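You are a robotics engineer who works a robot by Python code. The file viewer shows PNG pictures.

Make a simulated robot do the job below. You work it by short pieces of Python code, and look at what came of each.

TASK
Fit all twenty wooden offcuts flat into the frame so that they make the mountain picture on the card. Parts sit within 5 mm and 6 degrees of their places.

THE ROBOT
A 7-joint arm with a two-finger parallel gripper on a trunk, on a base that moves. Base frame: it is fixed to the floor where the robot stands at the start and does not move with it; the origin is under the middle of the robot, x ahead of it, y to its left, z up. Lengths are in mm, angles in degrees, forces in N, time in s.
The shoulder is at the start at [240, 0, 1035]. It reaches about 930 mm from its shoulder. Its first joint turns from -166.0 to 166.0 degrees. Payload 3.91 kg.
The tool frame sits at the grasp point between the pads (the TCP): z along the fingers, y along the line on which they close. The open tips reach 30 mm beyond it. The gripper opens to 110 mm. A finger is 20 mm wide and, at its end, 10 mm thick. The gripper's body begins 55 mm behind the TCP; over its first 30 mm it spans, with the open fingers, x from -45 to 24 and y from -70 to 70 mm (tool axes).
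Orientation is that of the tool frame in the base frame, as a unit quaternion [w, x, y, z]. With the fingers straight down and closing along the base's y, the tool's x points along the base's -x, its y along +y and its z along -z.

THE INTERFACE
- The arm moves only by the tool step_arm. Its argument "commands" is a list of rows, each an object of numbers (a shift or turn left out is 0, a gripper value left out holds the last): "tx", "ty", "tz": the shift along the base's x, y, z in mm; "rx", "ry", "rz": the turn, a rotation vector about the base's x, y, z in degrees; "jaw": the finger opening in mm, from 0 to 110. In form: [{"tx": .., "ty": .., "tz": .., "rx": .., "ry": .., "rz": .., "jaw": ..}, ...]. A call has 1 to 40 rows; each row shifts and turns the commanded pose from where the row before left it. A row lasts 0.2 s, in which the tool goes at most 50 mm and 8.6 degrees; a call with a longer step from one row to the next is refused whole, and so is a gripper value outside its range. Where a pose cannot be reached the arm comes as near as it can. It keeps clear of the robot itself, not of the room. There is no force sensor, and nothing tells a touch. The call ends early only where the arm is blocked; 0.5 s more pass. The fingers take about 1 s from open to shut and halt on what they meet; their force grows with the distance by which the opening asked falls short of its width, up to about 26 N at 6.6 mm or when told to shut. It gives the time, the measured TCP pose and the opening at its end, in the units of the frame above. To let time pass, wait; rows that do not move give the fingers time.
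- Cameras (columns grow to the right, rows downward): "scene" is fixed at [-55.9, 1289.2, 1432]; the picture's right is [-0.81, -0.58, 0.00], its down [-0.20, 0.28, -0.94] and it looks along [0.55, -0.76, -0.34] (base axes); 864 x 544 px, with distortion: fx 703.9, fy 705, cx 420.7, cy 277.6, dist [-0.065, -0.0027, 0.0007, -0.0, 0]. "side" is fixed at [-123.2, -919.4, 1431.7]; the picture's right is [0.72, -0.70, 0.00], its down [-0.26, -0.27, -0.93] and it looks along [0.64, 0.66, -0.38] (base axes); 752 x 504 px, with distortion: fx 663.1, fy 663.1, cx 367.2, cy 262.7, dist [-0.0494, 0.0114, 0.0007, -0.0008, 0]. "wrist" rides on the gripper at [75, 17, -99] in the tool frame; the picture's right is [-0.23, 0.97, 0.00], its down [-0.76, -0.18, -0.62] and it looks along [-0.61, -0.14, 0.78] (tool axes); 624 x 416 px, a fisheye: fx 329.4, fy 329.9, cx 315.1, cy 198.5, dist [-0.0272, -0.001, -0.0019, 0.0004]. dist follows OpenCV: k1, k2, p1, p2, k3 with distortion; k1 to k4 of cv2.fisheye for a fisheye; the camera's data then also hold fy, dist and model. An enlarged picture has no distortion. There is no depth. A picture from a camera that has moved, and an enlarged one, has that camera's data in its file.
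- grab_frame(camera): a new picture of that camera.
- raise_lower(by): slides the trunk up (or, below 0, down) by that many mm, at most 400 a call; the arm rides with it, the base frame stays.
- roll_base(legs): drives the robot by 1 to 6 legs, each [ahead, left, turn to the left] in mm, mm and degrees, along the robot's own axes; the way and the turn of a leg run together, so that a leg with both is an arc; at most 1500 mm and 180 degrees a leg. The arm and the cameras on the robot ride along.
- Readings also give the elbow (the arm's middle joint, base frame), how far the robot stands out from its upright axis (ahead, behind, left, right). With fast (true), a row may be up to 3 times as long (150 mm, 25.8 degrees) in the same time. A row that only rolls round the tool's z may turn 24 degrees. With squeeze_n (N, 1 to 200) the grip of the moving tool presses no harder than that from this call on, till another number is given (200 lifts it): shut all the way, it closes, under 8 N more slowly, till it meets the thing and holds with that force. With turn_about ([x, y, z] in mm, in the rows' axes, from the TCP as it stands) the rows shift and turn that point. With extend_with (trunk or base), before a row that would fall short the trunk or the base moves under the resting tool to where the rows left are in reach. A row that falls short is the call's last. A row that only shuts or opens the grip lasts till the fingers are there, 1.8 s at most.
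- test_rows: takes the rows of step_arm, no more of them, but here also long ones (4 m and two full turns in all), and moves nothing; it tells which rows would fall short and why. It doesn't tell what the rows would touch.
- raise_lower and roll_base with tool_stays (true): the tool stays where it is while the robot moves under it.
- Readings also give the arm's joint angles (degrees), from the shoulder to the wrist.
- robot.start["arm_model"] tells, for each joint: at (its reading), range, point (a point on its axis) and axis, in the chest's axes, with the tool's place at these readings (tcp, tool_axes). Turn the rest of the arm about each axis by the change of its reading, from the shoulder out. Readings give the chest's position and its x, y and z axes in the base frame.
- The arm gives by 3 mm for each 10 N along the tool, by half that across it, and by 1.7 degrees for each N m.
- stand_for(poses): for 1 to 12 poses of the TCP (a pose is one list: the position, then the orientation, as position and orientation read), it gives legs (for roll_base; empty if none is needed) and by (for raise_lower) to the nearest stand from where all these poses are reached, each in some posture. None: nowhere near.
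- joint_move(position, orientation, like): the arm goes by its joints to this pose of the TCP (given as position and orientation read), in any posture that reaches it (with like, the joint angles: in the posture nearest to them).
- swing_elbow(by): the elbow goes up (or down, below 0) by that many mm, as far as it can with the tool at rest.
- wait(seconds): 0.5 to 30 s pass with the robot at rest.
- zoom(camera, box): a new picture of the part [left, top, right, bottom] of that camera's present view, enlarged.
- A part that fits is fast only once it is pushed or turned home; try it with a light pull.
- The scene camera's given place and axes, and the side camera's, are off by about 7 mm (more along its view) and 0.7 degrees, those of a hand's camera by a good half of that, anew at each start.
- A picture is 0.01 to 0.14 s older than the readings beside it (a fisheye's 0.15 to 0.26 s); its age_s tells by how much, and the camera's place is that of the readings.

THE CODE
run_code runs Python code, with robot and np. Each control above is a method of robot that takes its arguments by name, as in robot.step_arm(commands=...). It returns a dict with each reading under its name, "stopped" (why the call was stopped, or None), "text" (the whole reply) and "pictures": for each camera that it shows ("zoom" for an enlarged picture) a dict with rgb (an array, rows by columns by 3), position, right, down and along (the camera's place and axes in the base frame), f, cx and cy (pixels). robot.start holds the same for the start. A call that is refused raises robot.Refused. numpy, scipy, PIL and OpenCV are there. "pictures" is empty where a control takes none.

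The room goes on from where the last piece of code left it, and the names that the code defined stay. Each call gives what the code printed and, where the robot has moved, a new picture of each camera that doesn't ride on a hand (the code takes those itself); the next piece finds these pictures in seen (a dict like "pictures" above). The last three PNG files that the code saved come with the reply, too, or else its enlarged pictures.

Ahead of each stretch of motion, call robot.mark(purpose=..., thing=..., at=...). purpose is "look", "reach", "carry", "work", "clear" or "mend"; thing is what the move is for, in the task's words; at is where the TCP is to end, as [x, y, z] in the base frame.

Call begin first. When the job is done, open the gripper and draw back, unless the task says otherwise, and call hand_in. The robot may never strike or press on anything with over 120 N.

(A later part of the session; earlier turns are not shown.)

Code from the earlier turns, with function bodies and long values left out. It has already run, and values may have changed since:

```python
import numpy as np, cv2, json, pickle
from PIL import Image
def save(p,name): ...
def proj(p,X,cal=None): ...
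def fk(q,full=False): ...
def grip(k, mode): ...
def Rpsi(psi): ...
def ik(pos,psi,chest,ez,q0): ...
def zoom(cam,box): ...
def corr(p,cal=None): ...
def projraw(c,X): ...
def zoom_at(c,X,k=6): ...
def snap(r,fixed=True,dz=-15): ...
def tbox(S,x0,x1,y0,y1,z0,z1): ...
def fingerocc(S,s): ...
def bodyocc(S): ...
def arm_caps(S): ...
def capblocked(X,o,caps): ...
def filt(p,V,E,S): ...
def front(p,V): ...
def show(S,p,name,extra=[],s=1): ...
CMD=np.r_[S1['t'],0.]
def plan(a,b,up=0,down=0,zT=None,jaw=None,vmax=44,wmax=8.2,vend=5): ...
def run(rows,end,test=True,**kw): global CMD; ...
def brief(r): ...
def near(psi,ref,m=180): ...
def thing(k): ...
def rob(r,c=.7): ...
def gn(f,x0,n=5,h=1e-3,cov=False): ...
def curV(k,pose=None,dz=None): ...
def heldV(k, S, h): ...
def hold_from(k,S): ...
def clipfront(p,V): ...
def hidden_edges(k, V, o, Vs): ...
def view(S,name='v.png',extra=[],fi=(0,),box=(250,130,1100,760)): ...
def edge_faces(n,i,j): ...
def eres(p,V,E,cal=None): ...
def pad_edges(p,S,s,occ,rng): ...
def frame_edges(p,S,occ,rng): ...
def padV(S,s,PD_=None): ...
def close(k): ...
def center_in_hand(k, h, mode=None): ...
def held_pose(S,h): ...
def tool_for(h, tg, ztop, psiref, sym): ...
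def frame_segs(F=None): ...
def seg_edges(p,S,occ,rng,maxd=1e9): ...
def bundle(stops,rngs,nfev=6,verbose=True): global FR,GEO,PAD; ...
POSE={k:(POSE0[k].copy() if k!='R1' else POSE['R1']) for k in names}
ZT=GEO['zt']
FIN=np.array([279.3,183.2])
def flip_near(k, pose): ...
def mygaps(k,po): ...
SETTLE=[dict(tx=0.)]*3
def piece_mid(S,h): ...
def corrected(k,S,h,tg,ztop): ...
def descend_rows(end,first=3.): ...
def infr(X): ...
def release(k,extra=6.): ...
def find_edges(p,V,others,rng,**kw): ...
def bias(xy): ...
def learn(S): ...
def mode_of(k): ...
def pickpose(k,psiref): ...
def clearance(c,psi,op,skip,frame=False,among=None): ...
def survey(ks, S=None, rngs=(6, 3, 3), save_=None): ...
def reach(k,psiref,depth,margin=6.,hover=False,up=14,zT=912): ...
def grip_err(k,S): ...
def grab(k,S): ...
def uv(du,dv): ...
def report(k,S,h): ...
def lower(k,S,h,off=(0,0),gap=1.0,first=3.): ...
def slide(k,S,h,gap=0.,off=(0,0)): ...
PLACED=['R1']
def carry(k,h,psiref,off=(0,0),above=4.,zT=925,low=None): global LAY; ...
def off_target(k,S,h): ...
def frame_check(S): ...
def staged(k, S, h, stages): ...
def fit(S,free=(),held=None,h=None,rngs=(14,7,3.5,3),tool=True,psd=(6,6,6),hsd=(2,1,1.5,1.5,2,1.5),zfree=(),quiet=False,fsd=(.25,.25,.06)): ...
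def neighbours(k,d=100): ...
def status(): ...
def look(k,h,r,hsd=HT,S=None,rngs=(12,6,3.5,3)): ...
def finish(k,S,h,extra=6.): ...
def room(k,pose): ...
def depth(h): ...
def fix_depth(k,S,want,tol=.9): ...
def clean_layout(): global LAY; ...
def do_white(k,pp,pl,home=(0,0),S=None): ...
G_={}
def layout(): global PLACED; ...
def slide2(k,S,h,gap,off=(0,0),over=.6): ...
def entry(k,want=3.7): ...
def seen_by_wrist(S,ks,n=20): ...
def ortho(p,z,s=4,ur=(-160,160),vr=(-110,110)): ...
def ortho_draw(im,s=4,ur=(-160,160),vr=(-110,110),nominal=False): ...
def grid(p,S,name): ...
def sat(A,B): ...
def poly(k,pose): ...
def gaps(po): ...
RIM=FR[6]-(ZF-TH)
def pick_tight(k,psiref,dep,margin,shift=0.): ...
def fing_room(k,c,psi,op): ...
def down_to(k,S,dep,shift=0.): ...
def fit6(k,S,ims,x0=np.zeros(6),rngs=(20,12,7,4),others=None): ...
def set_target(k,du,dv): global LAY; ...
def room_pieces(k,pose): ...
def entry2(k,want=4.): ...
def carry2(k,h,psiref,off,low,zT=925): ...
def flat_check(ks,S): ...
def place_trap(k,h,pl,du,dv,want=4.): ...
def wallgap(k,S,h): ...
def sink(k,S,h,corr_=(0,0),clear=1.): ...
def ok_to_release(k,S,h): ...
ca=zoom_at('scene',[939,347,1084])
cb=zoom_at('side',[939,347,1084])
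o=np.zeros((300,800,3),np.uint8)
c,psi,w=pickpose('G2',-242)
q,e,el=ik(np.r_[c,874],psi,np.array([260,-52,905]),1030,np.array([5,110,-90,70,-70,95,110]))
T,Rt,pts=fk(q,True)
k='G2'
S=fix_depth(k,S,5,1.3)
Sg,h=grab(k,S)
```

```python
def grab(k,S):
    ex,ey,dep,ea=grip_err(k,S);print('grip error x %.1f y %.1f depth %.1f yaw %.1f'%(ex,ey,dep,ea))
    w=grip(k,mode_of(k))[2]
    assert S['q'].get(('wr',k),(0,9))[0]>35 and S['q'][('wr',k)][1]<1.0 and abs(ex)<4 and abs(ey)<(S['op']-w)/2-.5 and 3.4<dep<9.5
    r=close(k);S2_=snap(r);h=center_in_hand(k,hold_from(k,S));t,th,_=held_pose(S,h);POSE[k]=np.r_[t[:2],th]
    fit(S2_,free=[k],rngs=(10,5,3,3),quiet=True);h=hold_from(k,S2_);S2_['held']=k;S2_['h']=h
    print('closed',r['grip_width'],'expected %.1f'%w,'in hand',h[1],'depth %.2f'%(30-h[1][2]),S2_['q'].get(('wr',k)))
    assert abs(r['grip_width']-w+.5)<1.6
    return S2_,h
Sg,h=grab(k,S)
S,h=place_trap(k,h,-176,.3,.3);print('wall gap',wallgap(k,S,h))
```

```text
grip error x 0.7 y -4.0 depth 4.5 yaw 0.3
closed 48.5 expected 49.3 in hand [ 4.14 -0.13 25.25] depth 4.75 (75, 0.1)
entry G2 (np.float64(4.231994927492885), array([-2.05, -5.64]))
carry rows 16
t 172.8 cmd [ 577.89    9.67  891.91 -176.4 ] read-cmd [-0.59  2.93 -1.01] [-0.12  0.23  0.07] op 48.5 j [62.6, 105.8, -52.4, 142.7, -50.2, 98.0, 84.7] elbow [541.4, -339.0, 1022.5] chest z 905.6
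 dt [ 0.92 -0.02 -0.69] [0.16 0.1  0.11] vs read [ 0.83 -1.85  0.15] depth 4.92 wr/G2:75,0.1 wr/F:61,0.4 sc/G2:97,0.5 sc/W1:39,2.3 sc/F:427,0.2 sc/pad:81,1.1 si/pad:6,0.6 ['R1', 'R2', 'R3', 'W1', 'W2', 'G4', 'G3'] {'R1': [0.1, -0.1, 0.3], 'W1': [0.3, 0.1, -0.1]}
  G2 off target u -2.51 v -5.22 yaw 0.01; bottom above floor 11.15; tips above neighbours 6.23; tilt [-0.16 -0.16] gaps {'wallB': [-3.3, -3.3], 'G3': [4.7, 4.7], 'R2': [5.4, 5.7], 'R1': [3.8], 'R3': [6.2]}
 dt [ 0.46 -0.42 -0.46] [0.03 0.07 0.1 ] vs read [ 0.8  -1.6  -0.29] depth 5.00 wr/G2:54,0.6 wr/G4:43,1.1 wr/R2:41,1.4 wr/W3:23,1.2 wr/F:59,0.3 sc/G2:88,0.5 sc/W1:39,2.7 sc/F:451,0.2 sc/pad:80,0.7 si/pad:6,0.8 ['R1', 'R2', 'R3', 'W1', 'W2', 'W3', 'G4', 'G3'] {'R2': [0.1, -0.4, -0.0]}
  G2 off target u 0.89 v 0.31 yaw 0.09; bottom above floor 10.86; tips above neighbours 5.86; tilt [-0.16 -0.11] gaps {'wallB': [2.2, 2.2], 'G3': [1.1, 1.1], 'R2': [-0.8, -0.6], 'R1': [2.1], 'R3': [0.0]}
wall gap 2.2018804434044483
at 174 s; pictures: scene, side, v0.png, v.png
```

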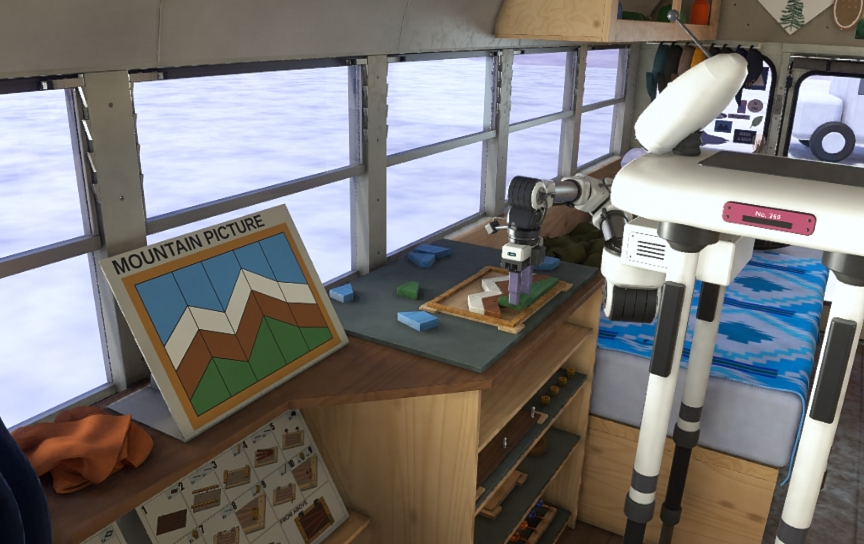

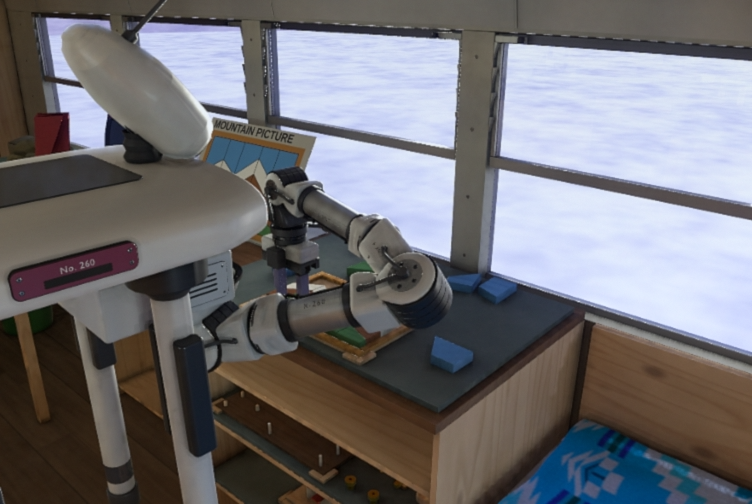

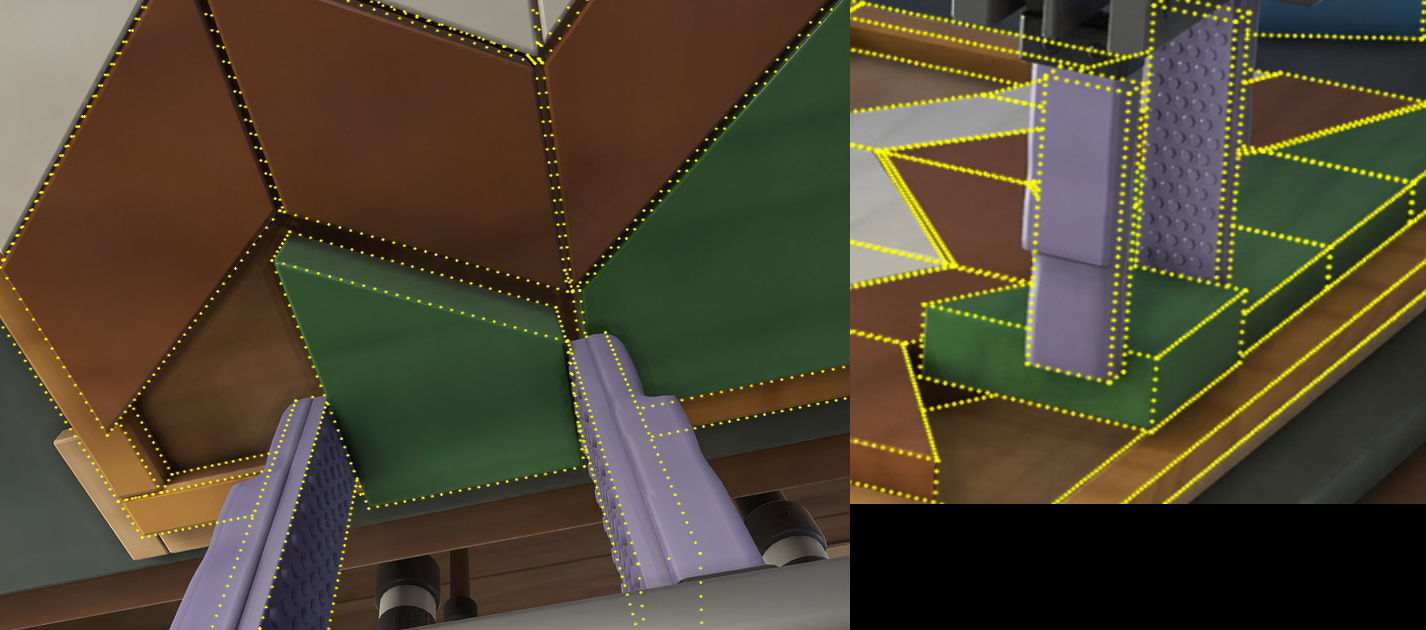

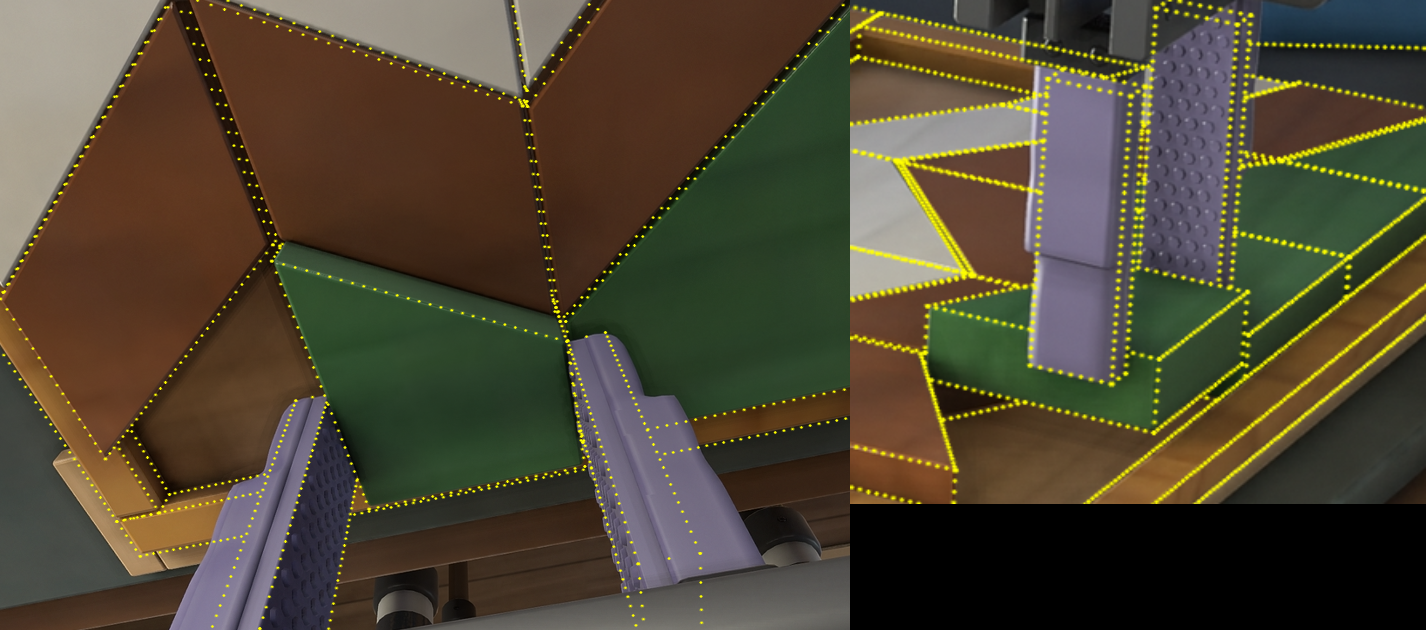

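```python
S,h=sink(k,S,h);assert ok_to_release(k,S,h)
S=finish(k,S,h);flat_check([k],S)
k='G1';S=reach(k,-180,5.);S=fix_depth(k,S,5,1.3);Sg,h=grab(k,S)
S,h=place_trap(k,h,4,.4,.4);print('wall gap',wallgap(k,S,h))
```

```text
sink by [ 0.    0.   -4.86  0.  ]
 dt [ 0.3  -0.06  0.18] [-0.    0.03  0.11] vs read [-0.42 -0.86 -0.45] depth 4.98 wr/G2:54,0.3 wr/R2:52,1.1 wr/W3:22,1.2 wr/F:77,0.2 sc/G2:45,0.6 sc/W1:39,2.8 sc/F:452,0.2 sc/pad:80,0.5 si/pad:4,0.2 ['R1', 'R2', 'R3', 'W1', 'W2', 'W3', 'G4', 'G3'] {}
  G2 off target u 0.56 v 0.24 yaw 0.09; bottom above floor 6.62; tips above neighbours 1.64; tilt [-0.37 -0.04] gaps {'wallB': [2.1, 2.2], 'G3': [1.4, 1.4], 'R2': [-0.4, -0.3], 'R1': [1.8], 'R3': [0.4]}
released G2 shift [-0.07 -0.02  0.17] from nominal u 0.8 v 0.5 yaw 0.2 {'wallB': [2.0, 2.2], 'G3': [1.4, 1.3], 'R2': [-0.1, -0.2], 'R1': [1.6], 'R3': [0.4]} {('wr', 'G2'): (52, 0.28), ('sc', 'G2'): (29, 0.29)}
G2 6-dof offset [ 0.32 -0.25  0.53 -1.09 -0.22  0.33]
reach G1 finger clearance [(89.5, 'B4'), (118.9, 'B2')] rows 11
t 179.1 cmd [ 846.41   60.62  874.97 -179.99] read-cmd [-0.21 -0.52  1.63] [ 0.23 -0.11  0.11] op 69.4 j [38.3, 106.3, -78.3, 97.3, -72.1, 98.8, 62.1] elbow [654.3, -235.7, 1013.8] chest z 903.6
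 dt [ 0.18 -0.5   0.35] [ 0.3  -0.2   0.12] vs read [ 0.23  0.06 -0.2 ] wr/G1:101,0.1 sc/G1:120,0.3 sc/F:217,0.3 sc/pad:131,0.5 si/pad:3,1.0
  G1 moved [ 0.05 -0.3   0.  ] 
grip error x 0.2 y 0.2 depth 4.2 yaw -0.0
closed 56.5 expected 57.4 in hand [-8.57 -0.06 25.94] depth 4.06 (84, 0.16)
entry G1 (np.float64(4.093497918919942), array([-3.17, -6.8 ]))
carry rows 29
t 187.0 cmd [566.26  64.54 892.83   3.85] read-cmd [-0.26  2.96 -1.63] [-0.11 -0.   -0.07] op 56.3 j [47.0, 105.4, -53.2, 141.0, -51.4, 99.2, -81.5] elbow [616.9, -284.9, 1019.6] chest z 904.0
 dt [-0.27  1.67 -0.15] [-0.12 -0.02  0.07] vs read [-0.04 -1.15  0.23] depth 4.23 wr/G1:84,0.2 wr/R3:26,1.4 wr/F:108,0.5 sc/G1:87,0.4 sc/F:419,0.4 sc/pad:125,0.2 si/pad:46,0.8 ['R1', 'R3', 'G3', 'G2'] {}
  G1 off target u -5.24 v -7.55 yaw 0.08; bottom above floor 11.92; tips above neighbours 7.69; tilt [-0.24 -0.07] gaps {'wallL': [-3.4, -3.4], 'wallB': [-5.7, -5.6], 'G2': [6.8, 7.0], 'R1': [3.8, 4.1], 'R2': [10.0]}
 dt [ 0.89  1.02 -0.34] [-0.1  -0.01  0.1 ] vs read [ 0.06 -1.08  0.04] depth 4.26 wr/G1:84,0.1 wr/R3:32,1.1 wr/F:123,0.5 sc/G1:58,0.6 sc/W1:39,1.9 sc/F:450,0.3 sc/pad:125,0.6 si/pad:46,1.5 ['R1', 'R3', 'W1', 'G3', 'G2'] {}
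  G1 off target u 1.22 v 1.84 yaw 0.08; bottom above floor 10.39; tips above neighbours 6.12; tilt [-0.28 -0.13] gaps {'wallL': [2.9, 2.9], 'wallB': [3.7, 3.8], 'G2': [0.4, 0.6], 'R1': [-0.7, -0.3], 'R2': [0.1]}
wall gap 2.8832494337657124
at 188 s; pictures: scene, side, v0.png, v.png
```

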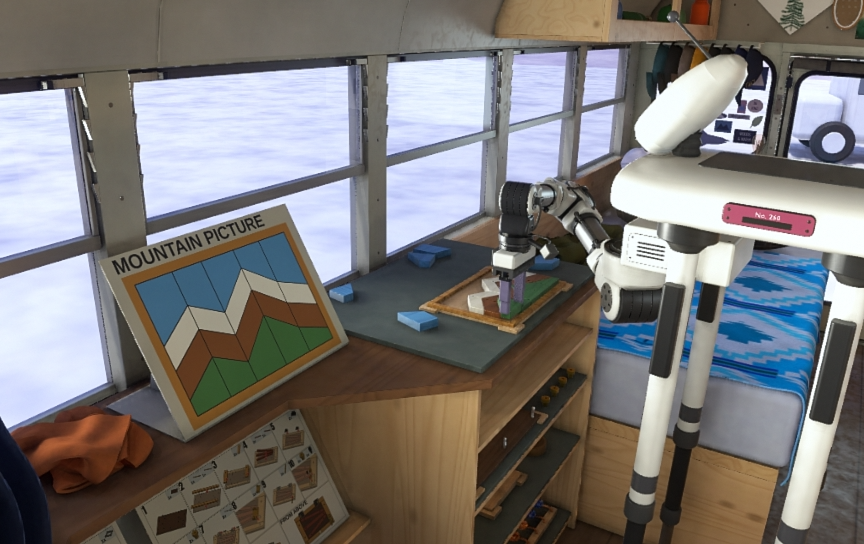

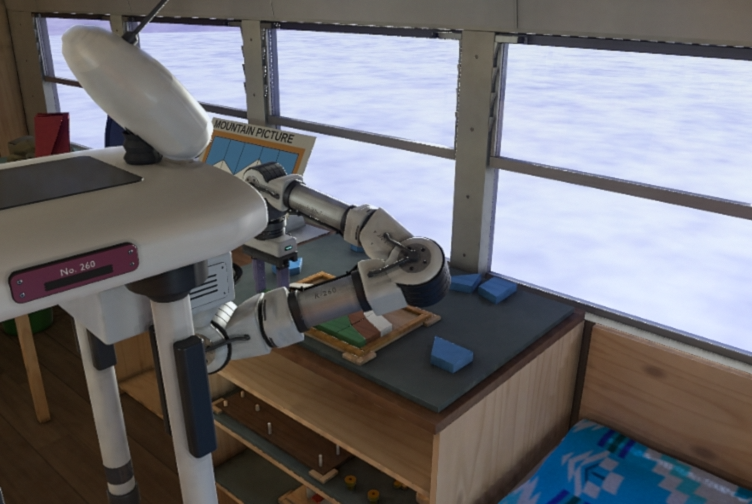

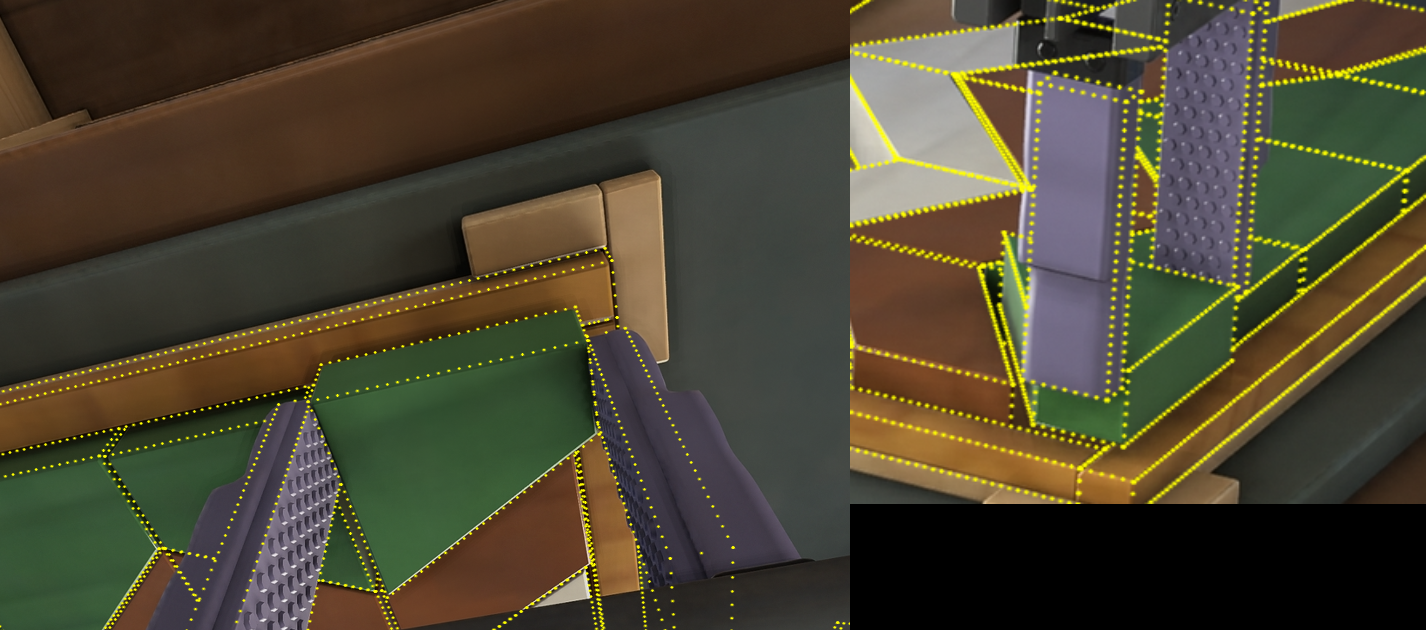

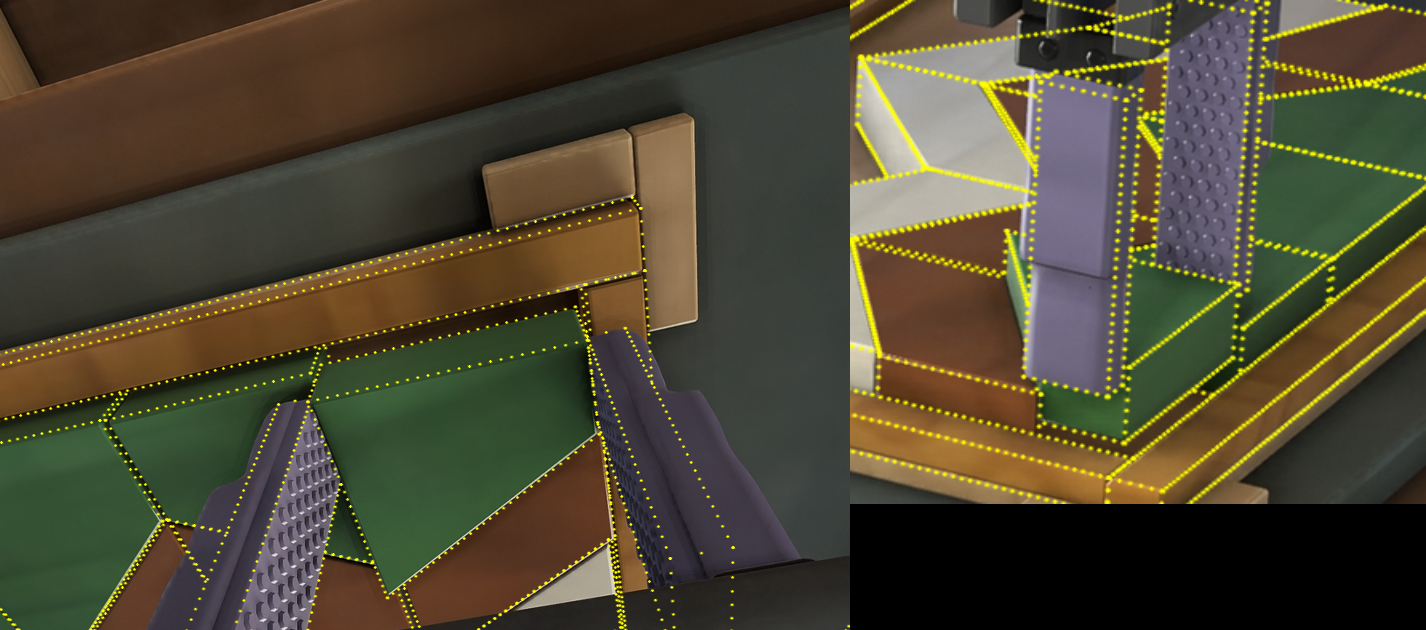

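```python
S,h=sink(k,S,h,corr_=(-.9,-1.6));assert ok_to_release(k,S,h)
S=finish(k,S,h);flat_check([k],S);status()
for kk,pr in(('B5',6),('B3',21)):
    c,psi,w=pickpose(kk,pr)
    for dp in(0,-3,-6):
        rows,Q=plan(CMD,np.r_[c,873,psi+dp],up=14,down=15,zT=915);print(kk,c,psi+dp,robot.test_rows(commands=rows)['text'][:200])
c,psi,w=pickpose('B5',6)
for mg in(4.5,5,6):
  for sh in(-1.5,0,1.5):print(mg,sh,fing_room('B5',c+sh*Rpsi(psi)[:2,1],psi,w+2*mg))
```

```text
sink by [-1.66  0.79 -5.12  0.  ]
 dt [ 1.55  1.38 -0.13] [-0.11  0.03  0.14] vs read [ 0.63 -0.59  0.41] depth 4.24 wr/G1:62,0.1 wr/R3:29,3.4 wr/F:116,0.3 sc/G1:25,0.2 sc/F:444,0.3 sc/pad:125,0.5 si/pad:36,0.7 ['R1', 'R3', 'G3', 'G2'] {}
  G1 off target u 0.01 v 0.92 yaw 0.14; bottom above floor 5.45; tips above neighbours 1.21; tilt [-0.27 -0.1 ] gaps {'wallL': [1.7, 1.7], 'wallB': [2.8, 2.9], 'G2': [1.7, 1.8], 'R1': [-0.4, -0.1], 'R2': [1.4]}
released G1 shift [-0.03  0.24  0.21] from nominal u 0.0 v 1.3 yaw 0.3 {'wallL': [1.6, 1.5], 'wallB': [2.7, 3.0], 'G2': [2.1, 2.0], 'R1': [-0.3, -0.4], 'R2': [1.8]} {('wr', 'G1'): (52, 0.47), ('sc', 'G1'): (22, 1.01)}
G1 6-dof offset [ 0.01 -0.58 -1.37 -9.21  2.18 -0.89]
{'R1': [-0.7, -0.6, 0.3], 'R2': [0.5, -0.6, 0.1], 'R3': [-0.0, -0.9, 0.3], 'R4': [-0.4, 0.4, 0.2], 'R5': [0.9, 0.4, 0.4], 'W1': [1.0, -0.8, 0.6], 'W2': [1.2, -1.1, -0.2], 'W3': [0.4, -0.0, -0.2], 'W4': [-0.3, -0.2, 0.2], 'W5': [-1.3, -0.0, 0.1], 'G5': [0.4, 0.2, 0.2], 'G4': [0.7, -0.0, -0.1], 'G3': [1.4, 0.6, -0.1], 'G2': [1.0, 0.7, 0.2], 'G1': [0.0, 1.3, 0.3]}
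B5 [ 964.56 -200.96] 5.900201813033135 every row is in reach
B5 [ 964.56 -200.96] 2.900201813033135 every row is in reach
B5 [ 964.56 -200.96] -0.09979818696686493 every row is in reach
B3 [ 929.57 -132.49] 20.960137060105566 every row is in reach
B3 [ 929.57 -132.49] 17.960137060105566 every row is in reach
B3 [ 929.57 -132.49] 14.960137060105566 every row is in reach
4.5 -1.5 {'B3': [4.9, 76.7], 'B5': [3.0, 6.0]}
4.5 0 {'B3': [3.4, 75.2], 'B5': [4.5, 4.5]}
4.5 1.5 {'B3': [2.0, 73.8], 'B5': [6.0, 3.0]}
5 -1.5 {'B3': [4.4, 77.1], 'B5': [3.5, 6.5]}
5 0 {'B3': [3.0, 75.7], 'B5': [5.0, 5.0]}
5 1.5 {'B3': [1.5, 74.2], 'B5': [6.5, 3.5]}
6 -1.5 {'B3': [3.4, 78.1], 'B5': [4.5, 7.5]}
6 0 {'B3': [2.0, 76.7], 'B5': [6.0, 6.0]}
6 1.5 {'B3': [0.5, 75.2], 'B5': [7.5, 4.5]}
at 191 s; pictures: scene, side, v.png
```

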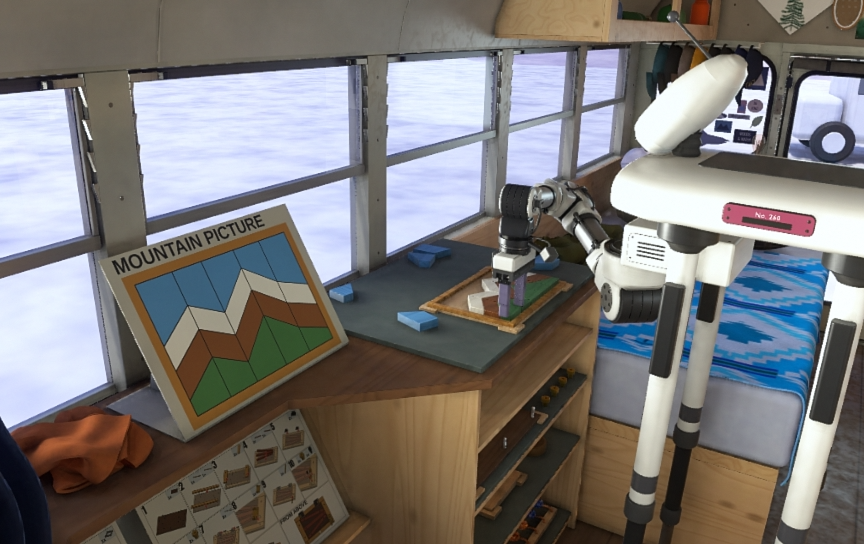

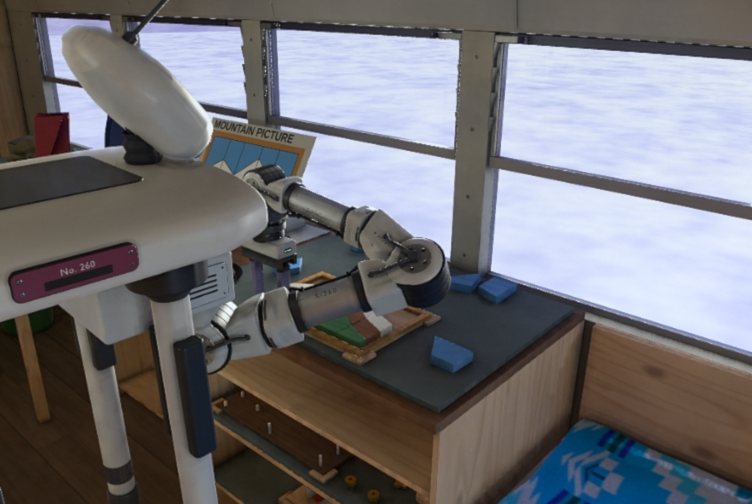

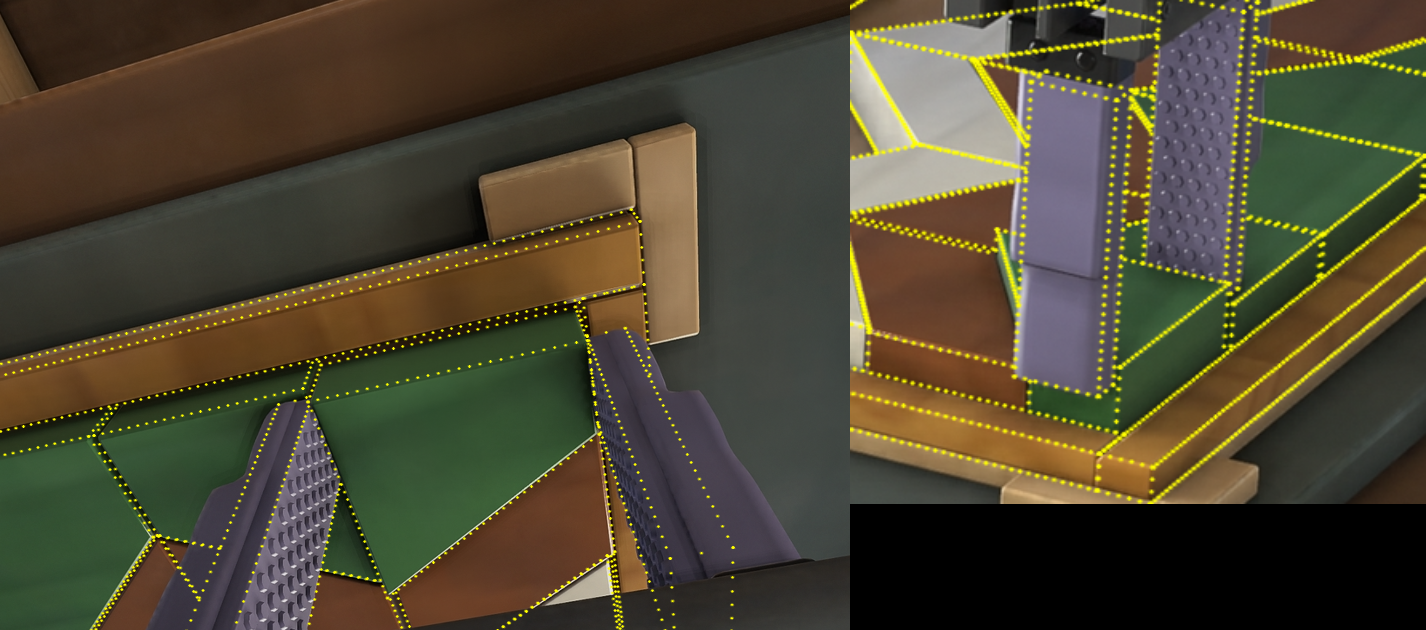

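```python
view(S);save(zoom_at('scene',np.r_[POSE['G1'][:2],850],8),'a1.png')
```

```text
at 191 s; pictures: v.png, a1.png
```

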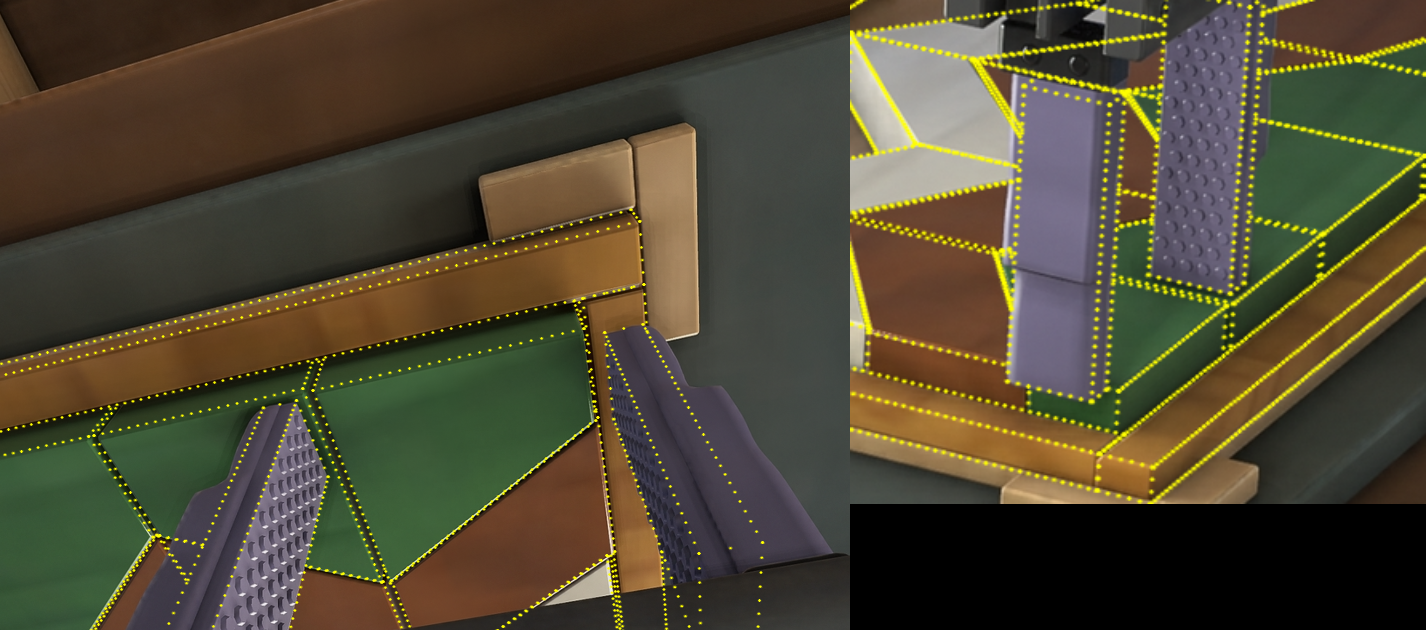

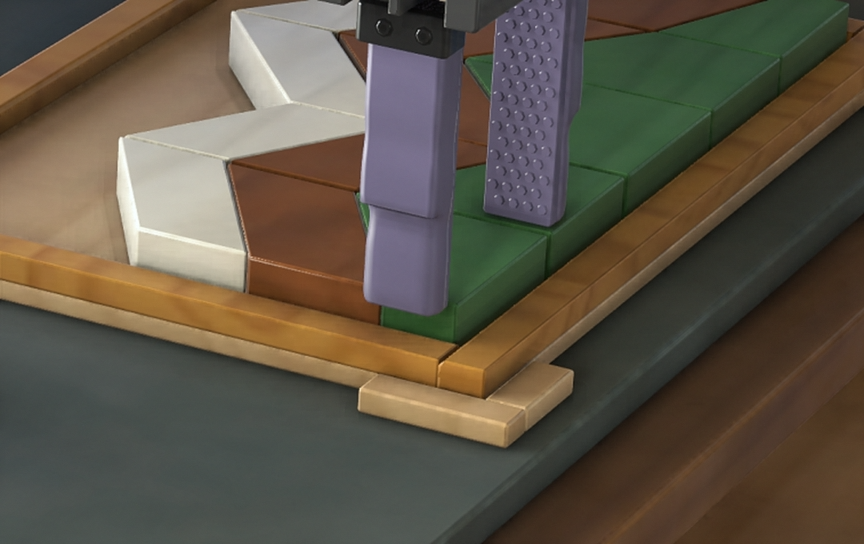

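```python
def down_to(k,S,dep,shift=0.):
    c,psi,w=pickpose(k,CMD[3]);c2=c+shift*Rpsi(psi)[:2,1];fr=fing_room(k,c2,psi,S['op']);print('finger room',fr)
    assert min(min(v) for v in fr.values())>2
    end=CMD+np.r_[c2-S['t'][:2],ZT-dep+30-S['t'][2],psi-CMD[3]-S['dr'][2]];d=end-CMD;print('down by',d)
    rows=[dict(tx=float(d[0]),ty=float(d[1]),tz=-1.,rz=float(d[3])),dict(tz=float((d[2]+1)*.55)),dict(tz=float((d[2]+1)*.45))]
    r=run(rows+SETTLE,end);S=snap(r);fit(S,free=[k]);learn(S);return S
k='B5';S=pick_tight(k,6,6.,5.3,-1.5);S=down_to(k,S,6.,-1.5);view(S,'a1.png');Sg,h=grab(k,S)
S,h=place_trap(k,h,4,0.,-.2);print('wall gap',wallgap(k,S,h),clearance(S['t'][:2],CMD[3],S['op'],k,among=PLACED))
```

```text
t 194.5 cmd [ 963.25 -202.6   882.81    5.89] read-cmd [-0.05  0.9  -0.01] [-0.01  0.23  0.07] op 65.6 j [46.8, 103.6, -80.6, 63.9, -81.6, 104.5, -166.8] elbow [623.0, -283.7, 994.9] chest z 903.8
 dt [ 0.29  1.93 -0.09] [-0.02  0.21  0.17] vs read [ 0.11  1.01 -0.31] wr/B3:92,0.1 wr/B5:128,0.2 sc/B3:169,0.3 sc/B5:111,0.2 sc/F:118,0.2 sc/pad:153,0.5 si/B5:136,0.2 si/pad:128,0.4
  B3 moved [ 0.15  0.22 -0.01] 
  B5 moved [-0.07  0.12 -0.21] 
finger room {'B3': [4.2, 77.3], 'B5': [3.7, 6.7]}
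down by [ 1.09 -1.66 -9.22 -0.37]
 dt [ 0.38  2.63 -0.06] [-0.03  0.29  0.05] vs read [ 0.83  0.36 -0.12] wr/rest:91,0.2 wr/B5:128,0.1 sc/B5:108,0.2 sc/F:134,0.2 sc/pad:127,0.4 si/B5:119,0.2 si/pad:114,0.4
  B5 moved [-0.05 -0.03  0.01] 
grip error x 0.1 y 0.8 depth 6.0 yaw 0.1
closed 54.6 expected 55.1 in hand [-0.15 -0.06 24.18] depth 5.82 (108, 0.11)
entry B5 (np.float64(4.00228320586124), array([1.5, 2.6]))
carry rows 12
t 200.3 cmd [ 720.51 -150.04  890.71    3.78] read-cmd [0.99 3.04 0.69] [-0.23  0.11  0.35] op 54.6 j [79.1, 106.2, -67.7, 120.4, -64.5, 100.2, -137.3] elbow [459.2, -380.6, 1019.6] chest z 903.9
  frame shift [ 0.38 -0.23  0.  ]
 dt [ 1.24  1.47 -1.06] [-0.19  0.14  0.35] vs read [ 0.94 -1.28 -0.56] depth 6.08 wr/B5:107,0.2 wr/W3:32,2.2 wr/F:63,0.2 sc/B5:101,0.2 sc/W3:29,1.4 sc/F:291,0.3 sc/pad:126,0.4 ['R4', 'R5', 'W3', 'W4', 'W5'] {}
  B5 off target u -0.06 v 2.94 yaw 0.29; bottom above floor 10.73; tips above neighbours 4.65; tilt [-0.13  0.36] gaps {'W5': [3.9, 4.0], 'wallR': [1.5, 2.0], 'wallT': [-1.0, -0.7], 'W4': [3.3]}
 dt [ 1.37  0.93 -1.02] [-0.18  0.08  0.17] vs read [ 1.53 -0.89 -0.7 ] depth 6.09 wr/B5:84,0.2 wr/F:62,0.2 sc/B5:96,0.2 sc/W3:29,1.9 sc/F:293,0.2 sc/pad:125,0.3 ['R4', 'R5', 'W3', 'W4', 'W5'] {}
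  B5 off target u 0.64 v -0.85 yaw -0.22; bottom above floor 10.59; tips above neighbours 4.50; tilt [-0.14  0.34] gaps {'W5': [1.3, 0.8], 'wallR': [1.1, 0.8], 'wallT': [2.7, 2.5], 'W4': [2.3]}
wall gap 0.7078801637735808 [(9.3, 'W4'), (18.0, 'W5')]
at 202 s; pictures: scene, side, a1.png, v0.png, v.png
```

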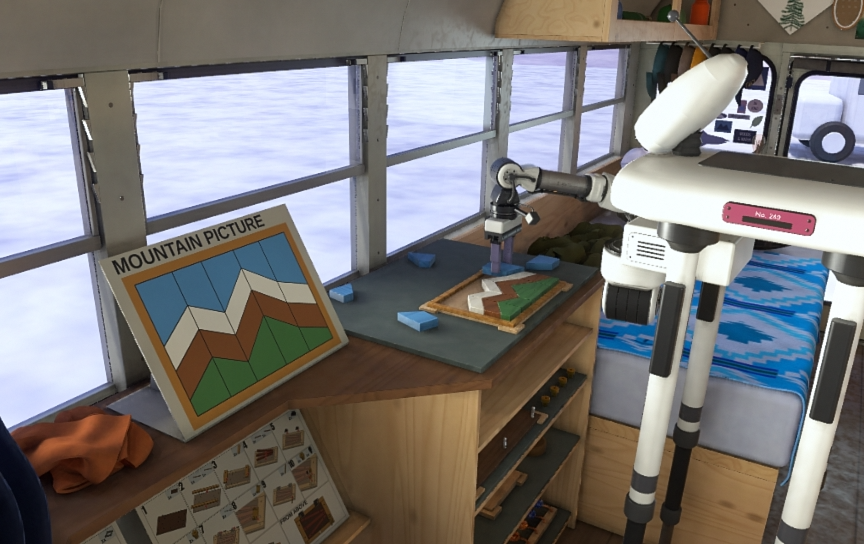

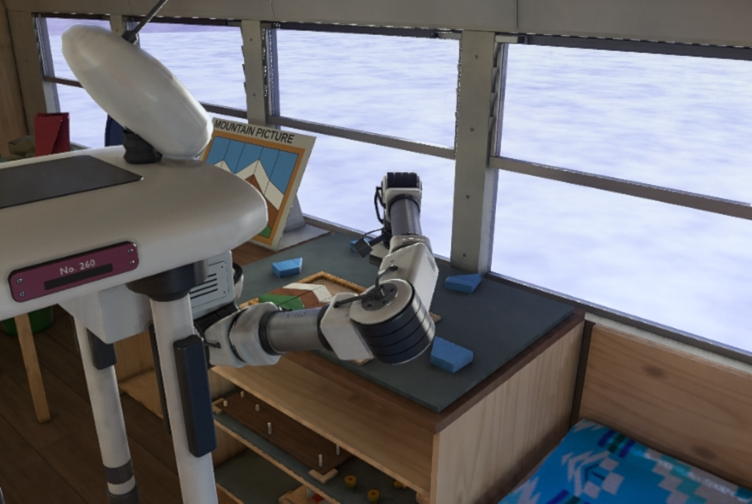

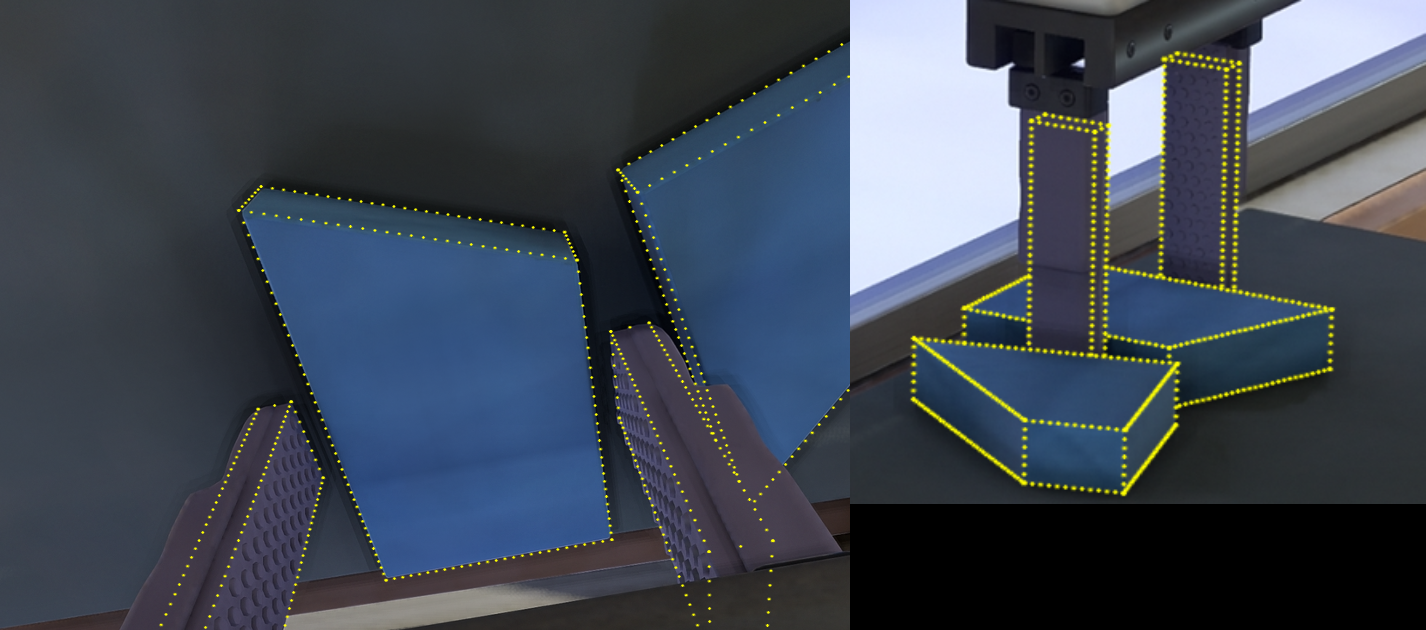

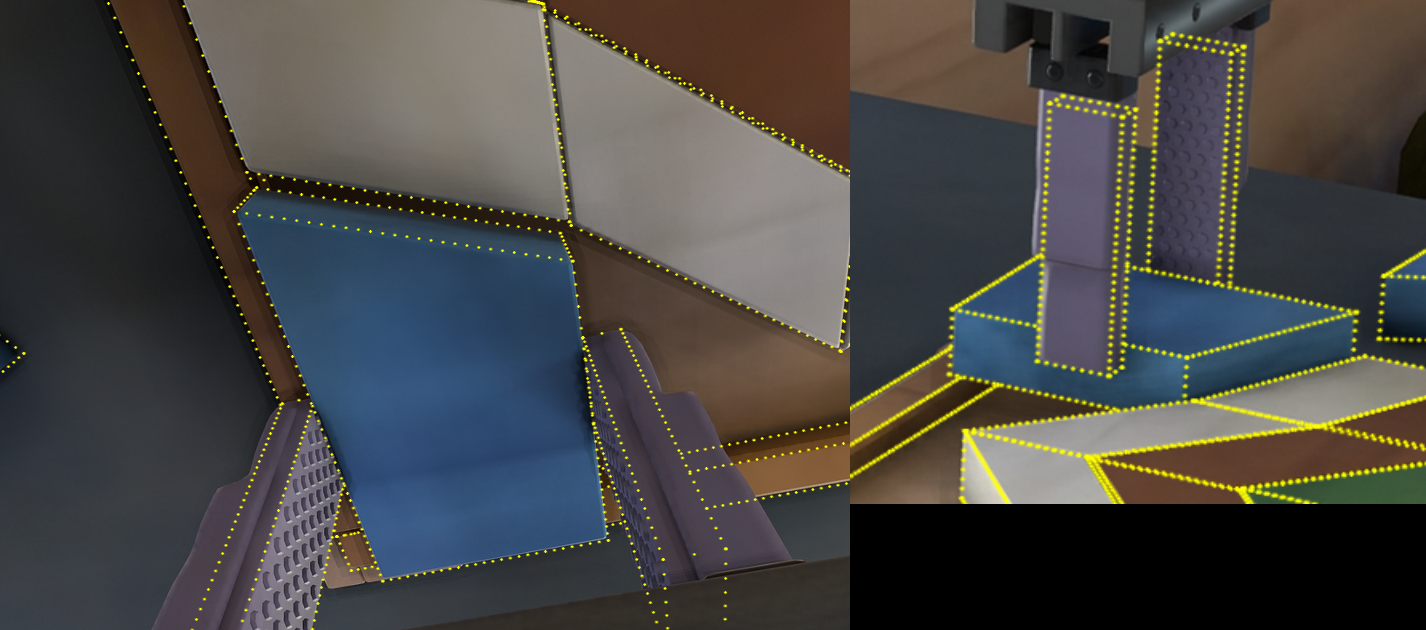

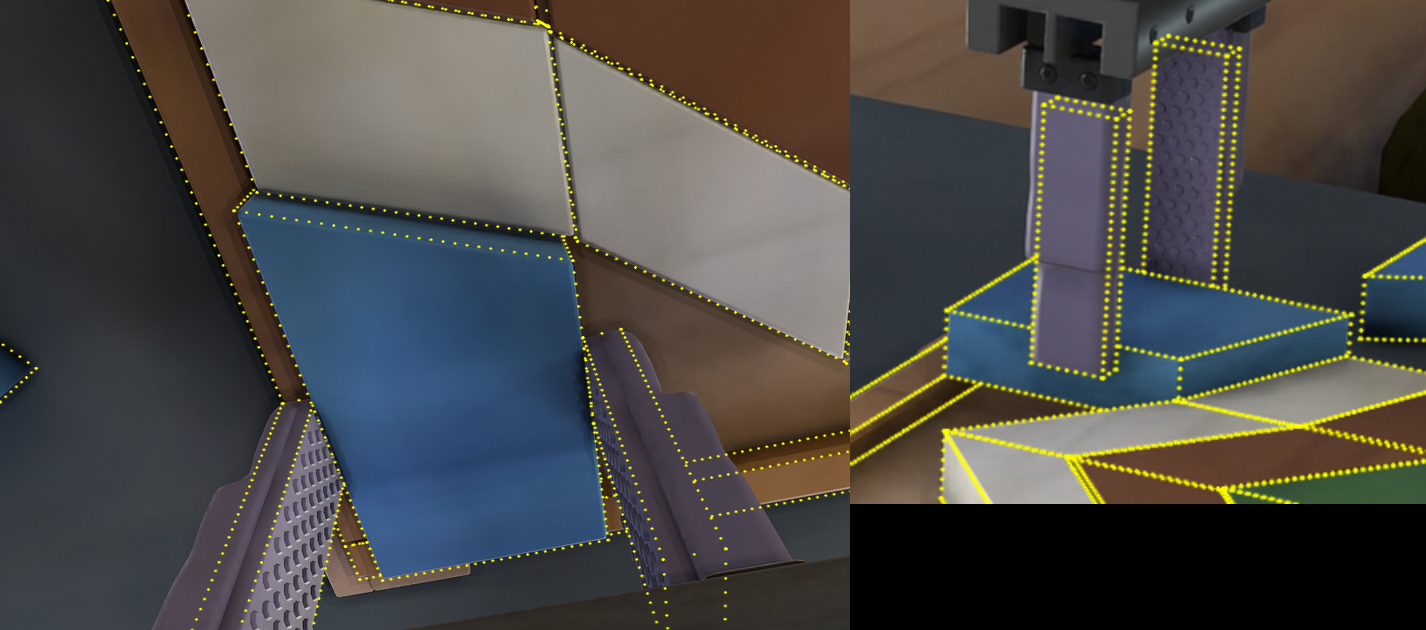

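```python
S,h=staged(k,S,h,[(10.4,-.7,-.3),(6,-.7,-.3),(2,0,-.2),(.1,.2,-.2)]);e=off_target(k,S,h);print(e)
assert abs(e[3])<1.2 and np.abs(e[:2]).max()<1.6
S=finish(k,S,h);view(S,'a1.png')
k='B4';S=reach(k,-98,5.);S=fix_depth(k,S,5,1.2);Sg,h=grab(k,S)
S,h=place_trap(k,h,-176,.3,-.4);print('wall gap',wallgap(k,S,h))
```

```text
dt [ 1.84  0.95 -0.83] [-0.18  0.14 -0.04] vs read [ 1.38 -0.69 -1.05] depth 6.05 wr/B5:84,0.1 wr/R4:45,1.8 wr/F:72,0.2 sc/B5:52,0.3 sc/W3:30,1.9 sc/F:345,0.2 sc/pad:122,0.4 si/F:2,0.6 ['R4', 'R5', 'W3', 'W4', 'W5'] {}
  B5 off target u 0.22 v 0.19 yaw -0.19; bottom above floor 0.26; tips above neighbours -5.79; tilt [-0.08  0.34] gaps {'W5': [2.2, 1.7], 'wallR': [1.4, 1.2], 'wallT': [1.5, 1.3], 'W4': [1.9]}
[ 0.22  0.19 -0.19  0.26]
finger clearance [(8.0, 'W4'), (19.1, 'W5')]
released B5 shift [0.08 0.02 0.04] from nominal u 0.2 v 0.3 yaw -0.2 {'W5': [2.3, 1.9], 'wallR': [1.4, 1.1], 'wallT': [1.3, 1.2], 'W4': [2.0]} {('wr', 'B5'): (105, 0.22), ('sc', 'B5'): (61, 0.29)}
reach B4 finger clearance [(133.5, 'B2'), (245.0, 'W1')] rows 18
t 208.4 cmd [941.09 182.31 875.12 -98.35] read-cmd [ 1.31  1.19 -0.52] [0.01 0.16 0.17] op 63.6 j [10.4, 111.6, -95.8, 62.5, -68.0, 95.2, -29.8] elbow [697.1, -78.2, 1035.0] chest z 906.1
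 dt [ 1.3   0.4  -1.04] [0.06 0.31 0.04] vs read [-0.15 -0.18 -0.51] wr/B4:100,0.1 sc/B4:80,0.2 sc/pad:139,0.1
  B4 moved [ 0.03 -0.38 -0.07] 
grip error x -1.3 y -1.0 depth 5.4 yaw -0.0
closed 50.6 expected 51.3 in hand [-7.98 -0.12 24.78] depth 5.22 (80, 0.16)
entry B4 (np.float64(4.158409052679043), array([-3.5 ,  6.06]))
carry rows 16
t 213.8 cmd [ 743.14  -89.97  891.65 -176.03] read-cmd [0.76 1.37 1.75] [-0.11 -0.23  0.16] op 50.6 j [70.2, 110.5, -70.6, 118.2, -62.9, 96.2, 48.9] elbow [505.3, -354.0, 1043.4] chest z 906.1
  frame shift [ 0.25 -0.17  0.02]
 dt [1.93 0.79 0.29] [-0.11 -0.32  0.13] vs read [ 0.56 -0.08 -1.08] depth 5.24 wr/B4:79,0.3 wr/W3:24,2.0 wr/F:158,0.5 sc/B4:63,0.8 sc/W3:29,1.7 sc/F:230,0.2 sc/pad:114,0.5 ['W2', 'W3', 'W4', 'B5'] {}
  B4 off target u -4.05 v 7.50 yaw 0.06; bottom above floor 12.14; tips above neighbours 6.94; tilt [-0.45  0.36] gaps {'W4': [5.2, 5.0], 'wallT': [-5.3, -5.3], 'B5': [5.4, 5.0], 'W3': [5.0], 'W5': [7.4]}
 dt [ 2.23  0.54 -0.37] [-0.11 -0.29  0.19] vs read [ 0.01 -1.32 -0.85] depth 5.31 wr/B4:79,0.3 wr/W2:27,1.2 wr/W3:21,2.2 wr/F:170,0.6 sc/B4:56,0.6 sc/W3:29,1.6 sc/F:266,0.2 sc/pad:114,0.6 ['R4', 'W2', 'W3', 'W4', 'B5'] {}
  B4 off target u 0.75 v -0.47 yaw 0.05; bottom above floor 9.97; tips above neighbours 4.69; tilt [-0.49  0.39] gaps {'W4': [2.0, 1.7], 'wallT': [2.5, 2.5], 'B5': [0.6, 0.2], 'W3': [2.6], 'W5': [2.0]}
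wall gap 2.3992640664843066
at 215 s; pictures: scene, side, a1.png, v0.png, v.png
```

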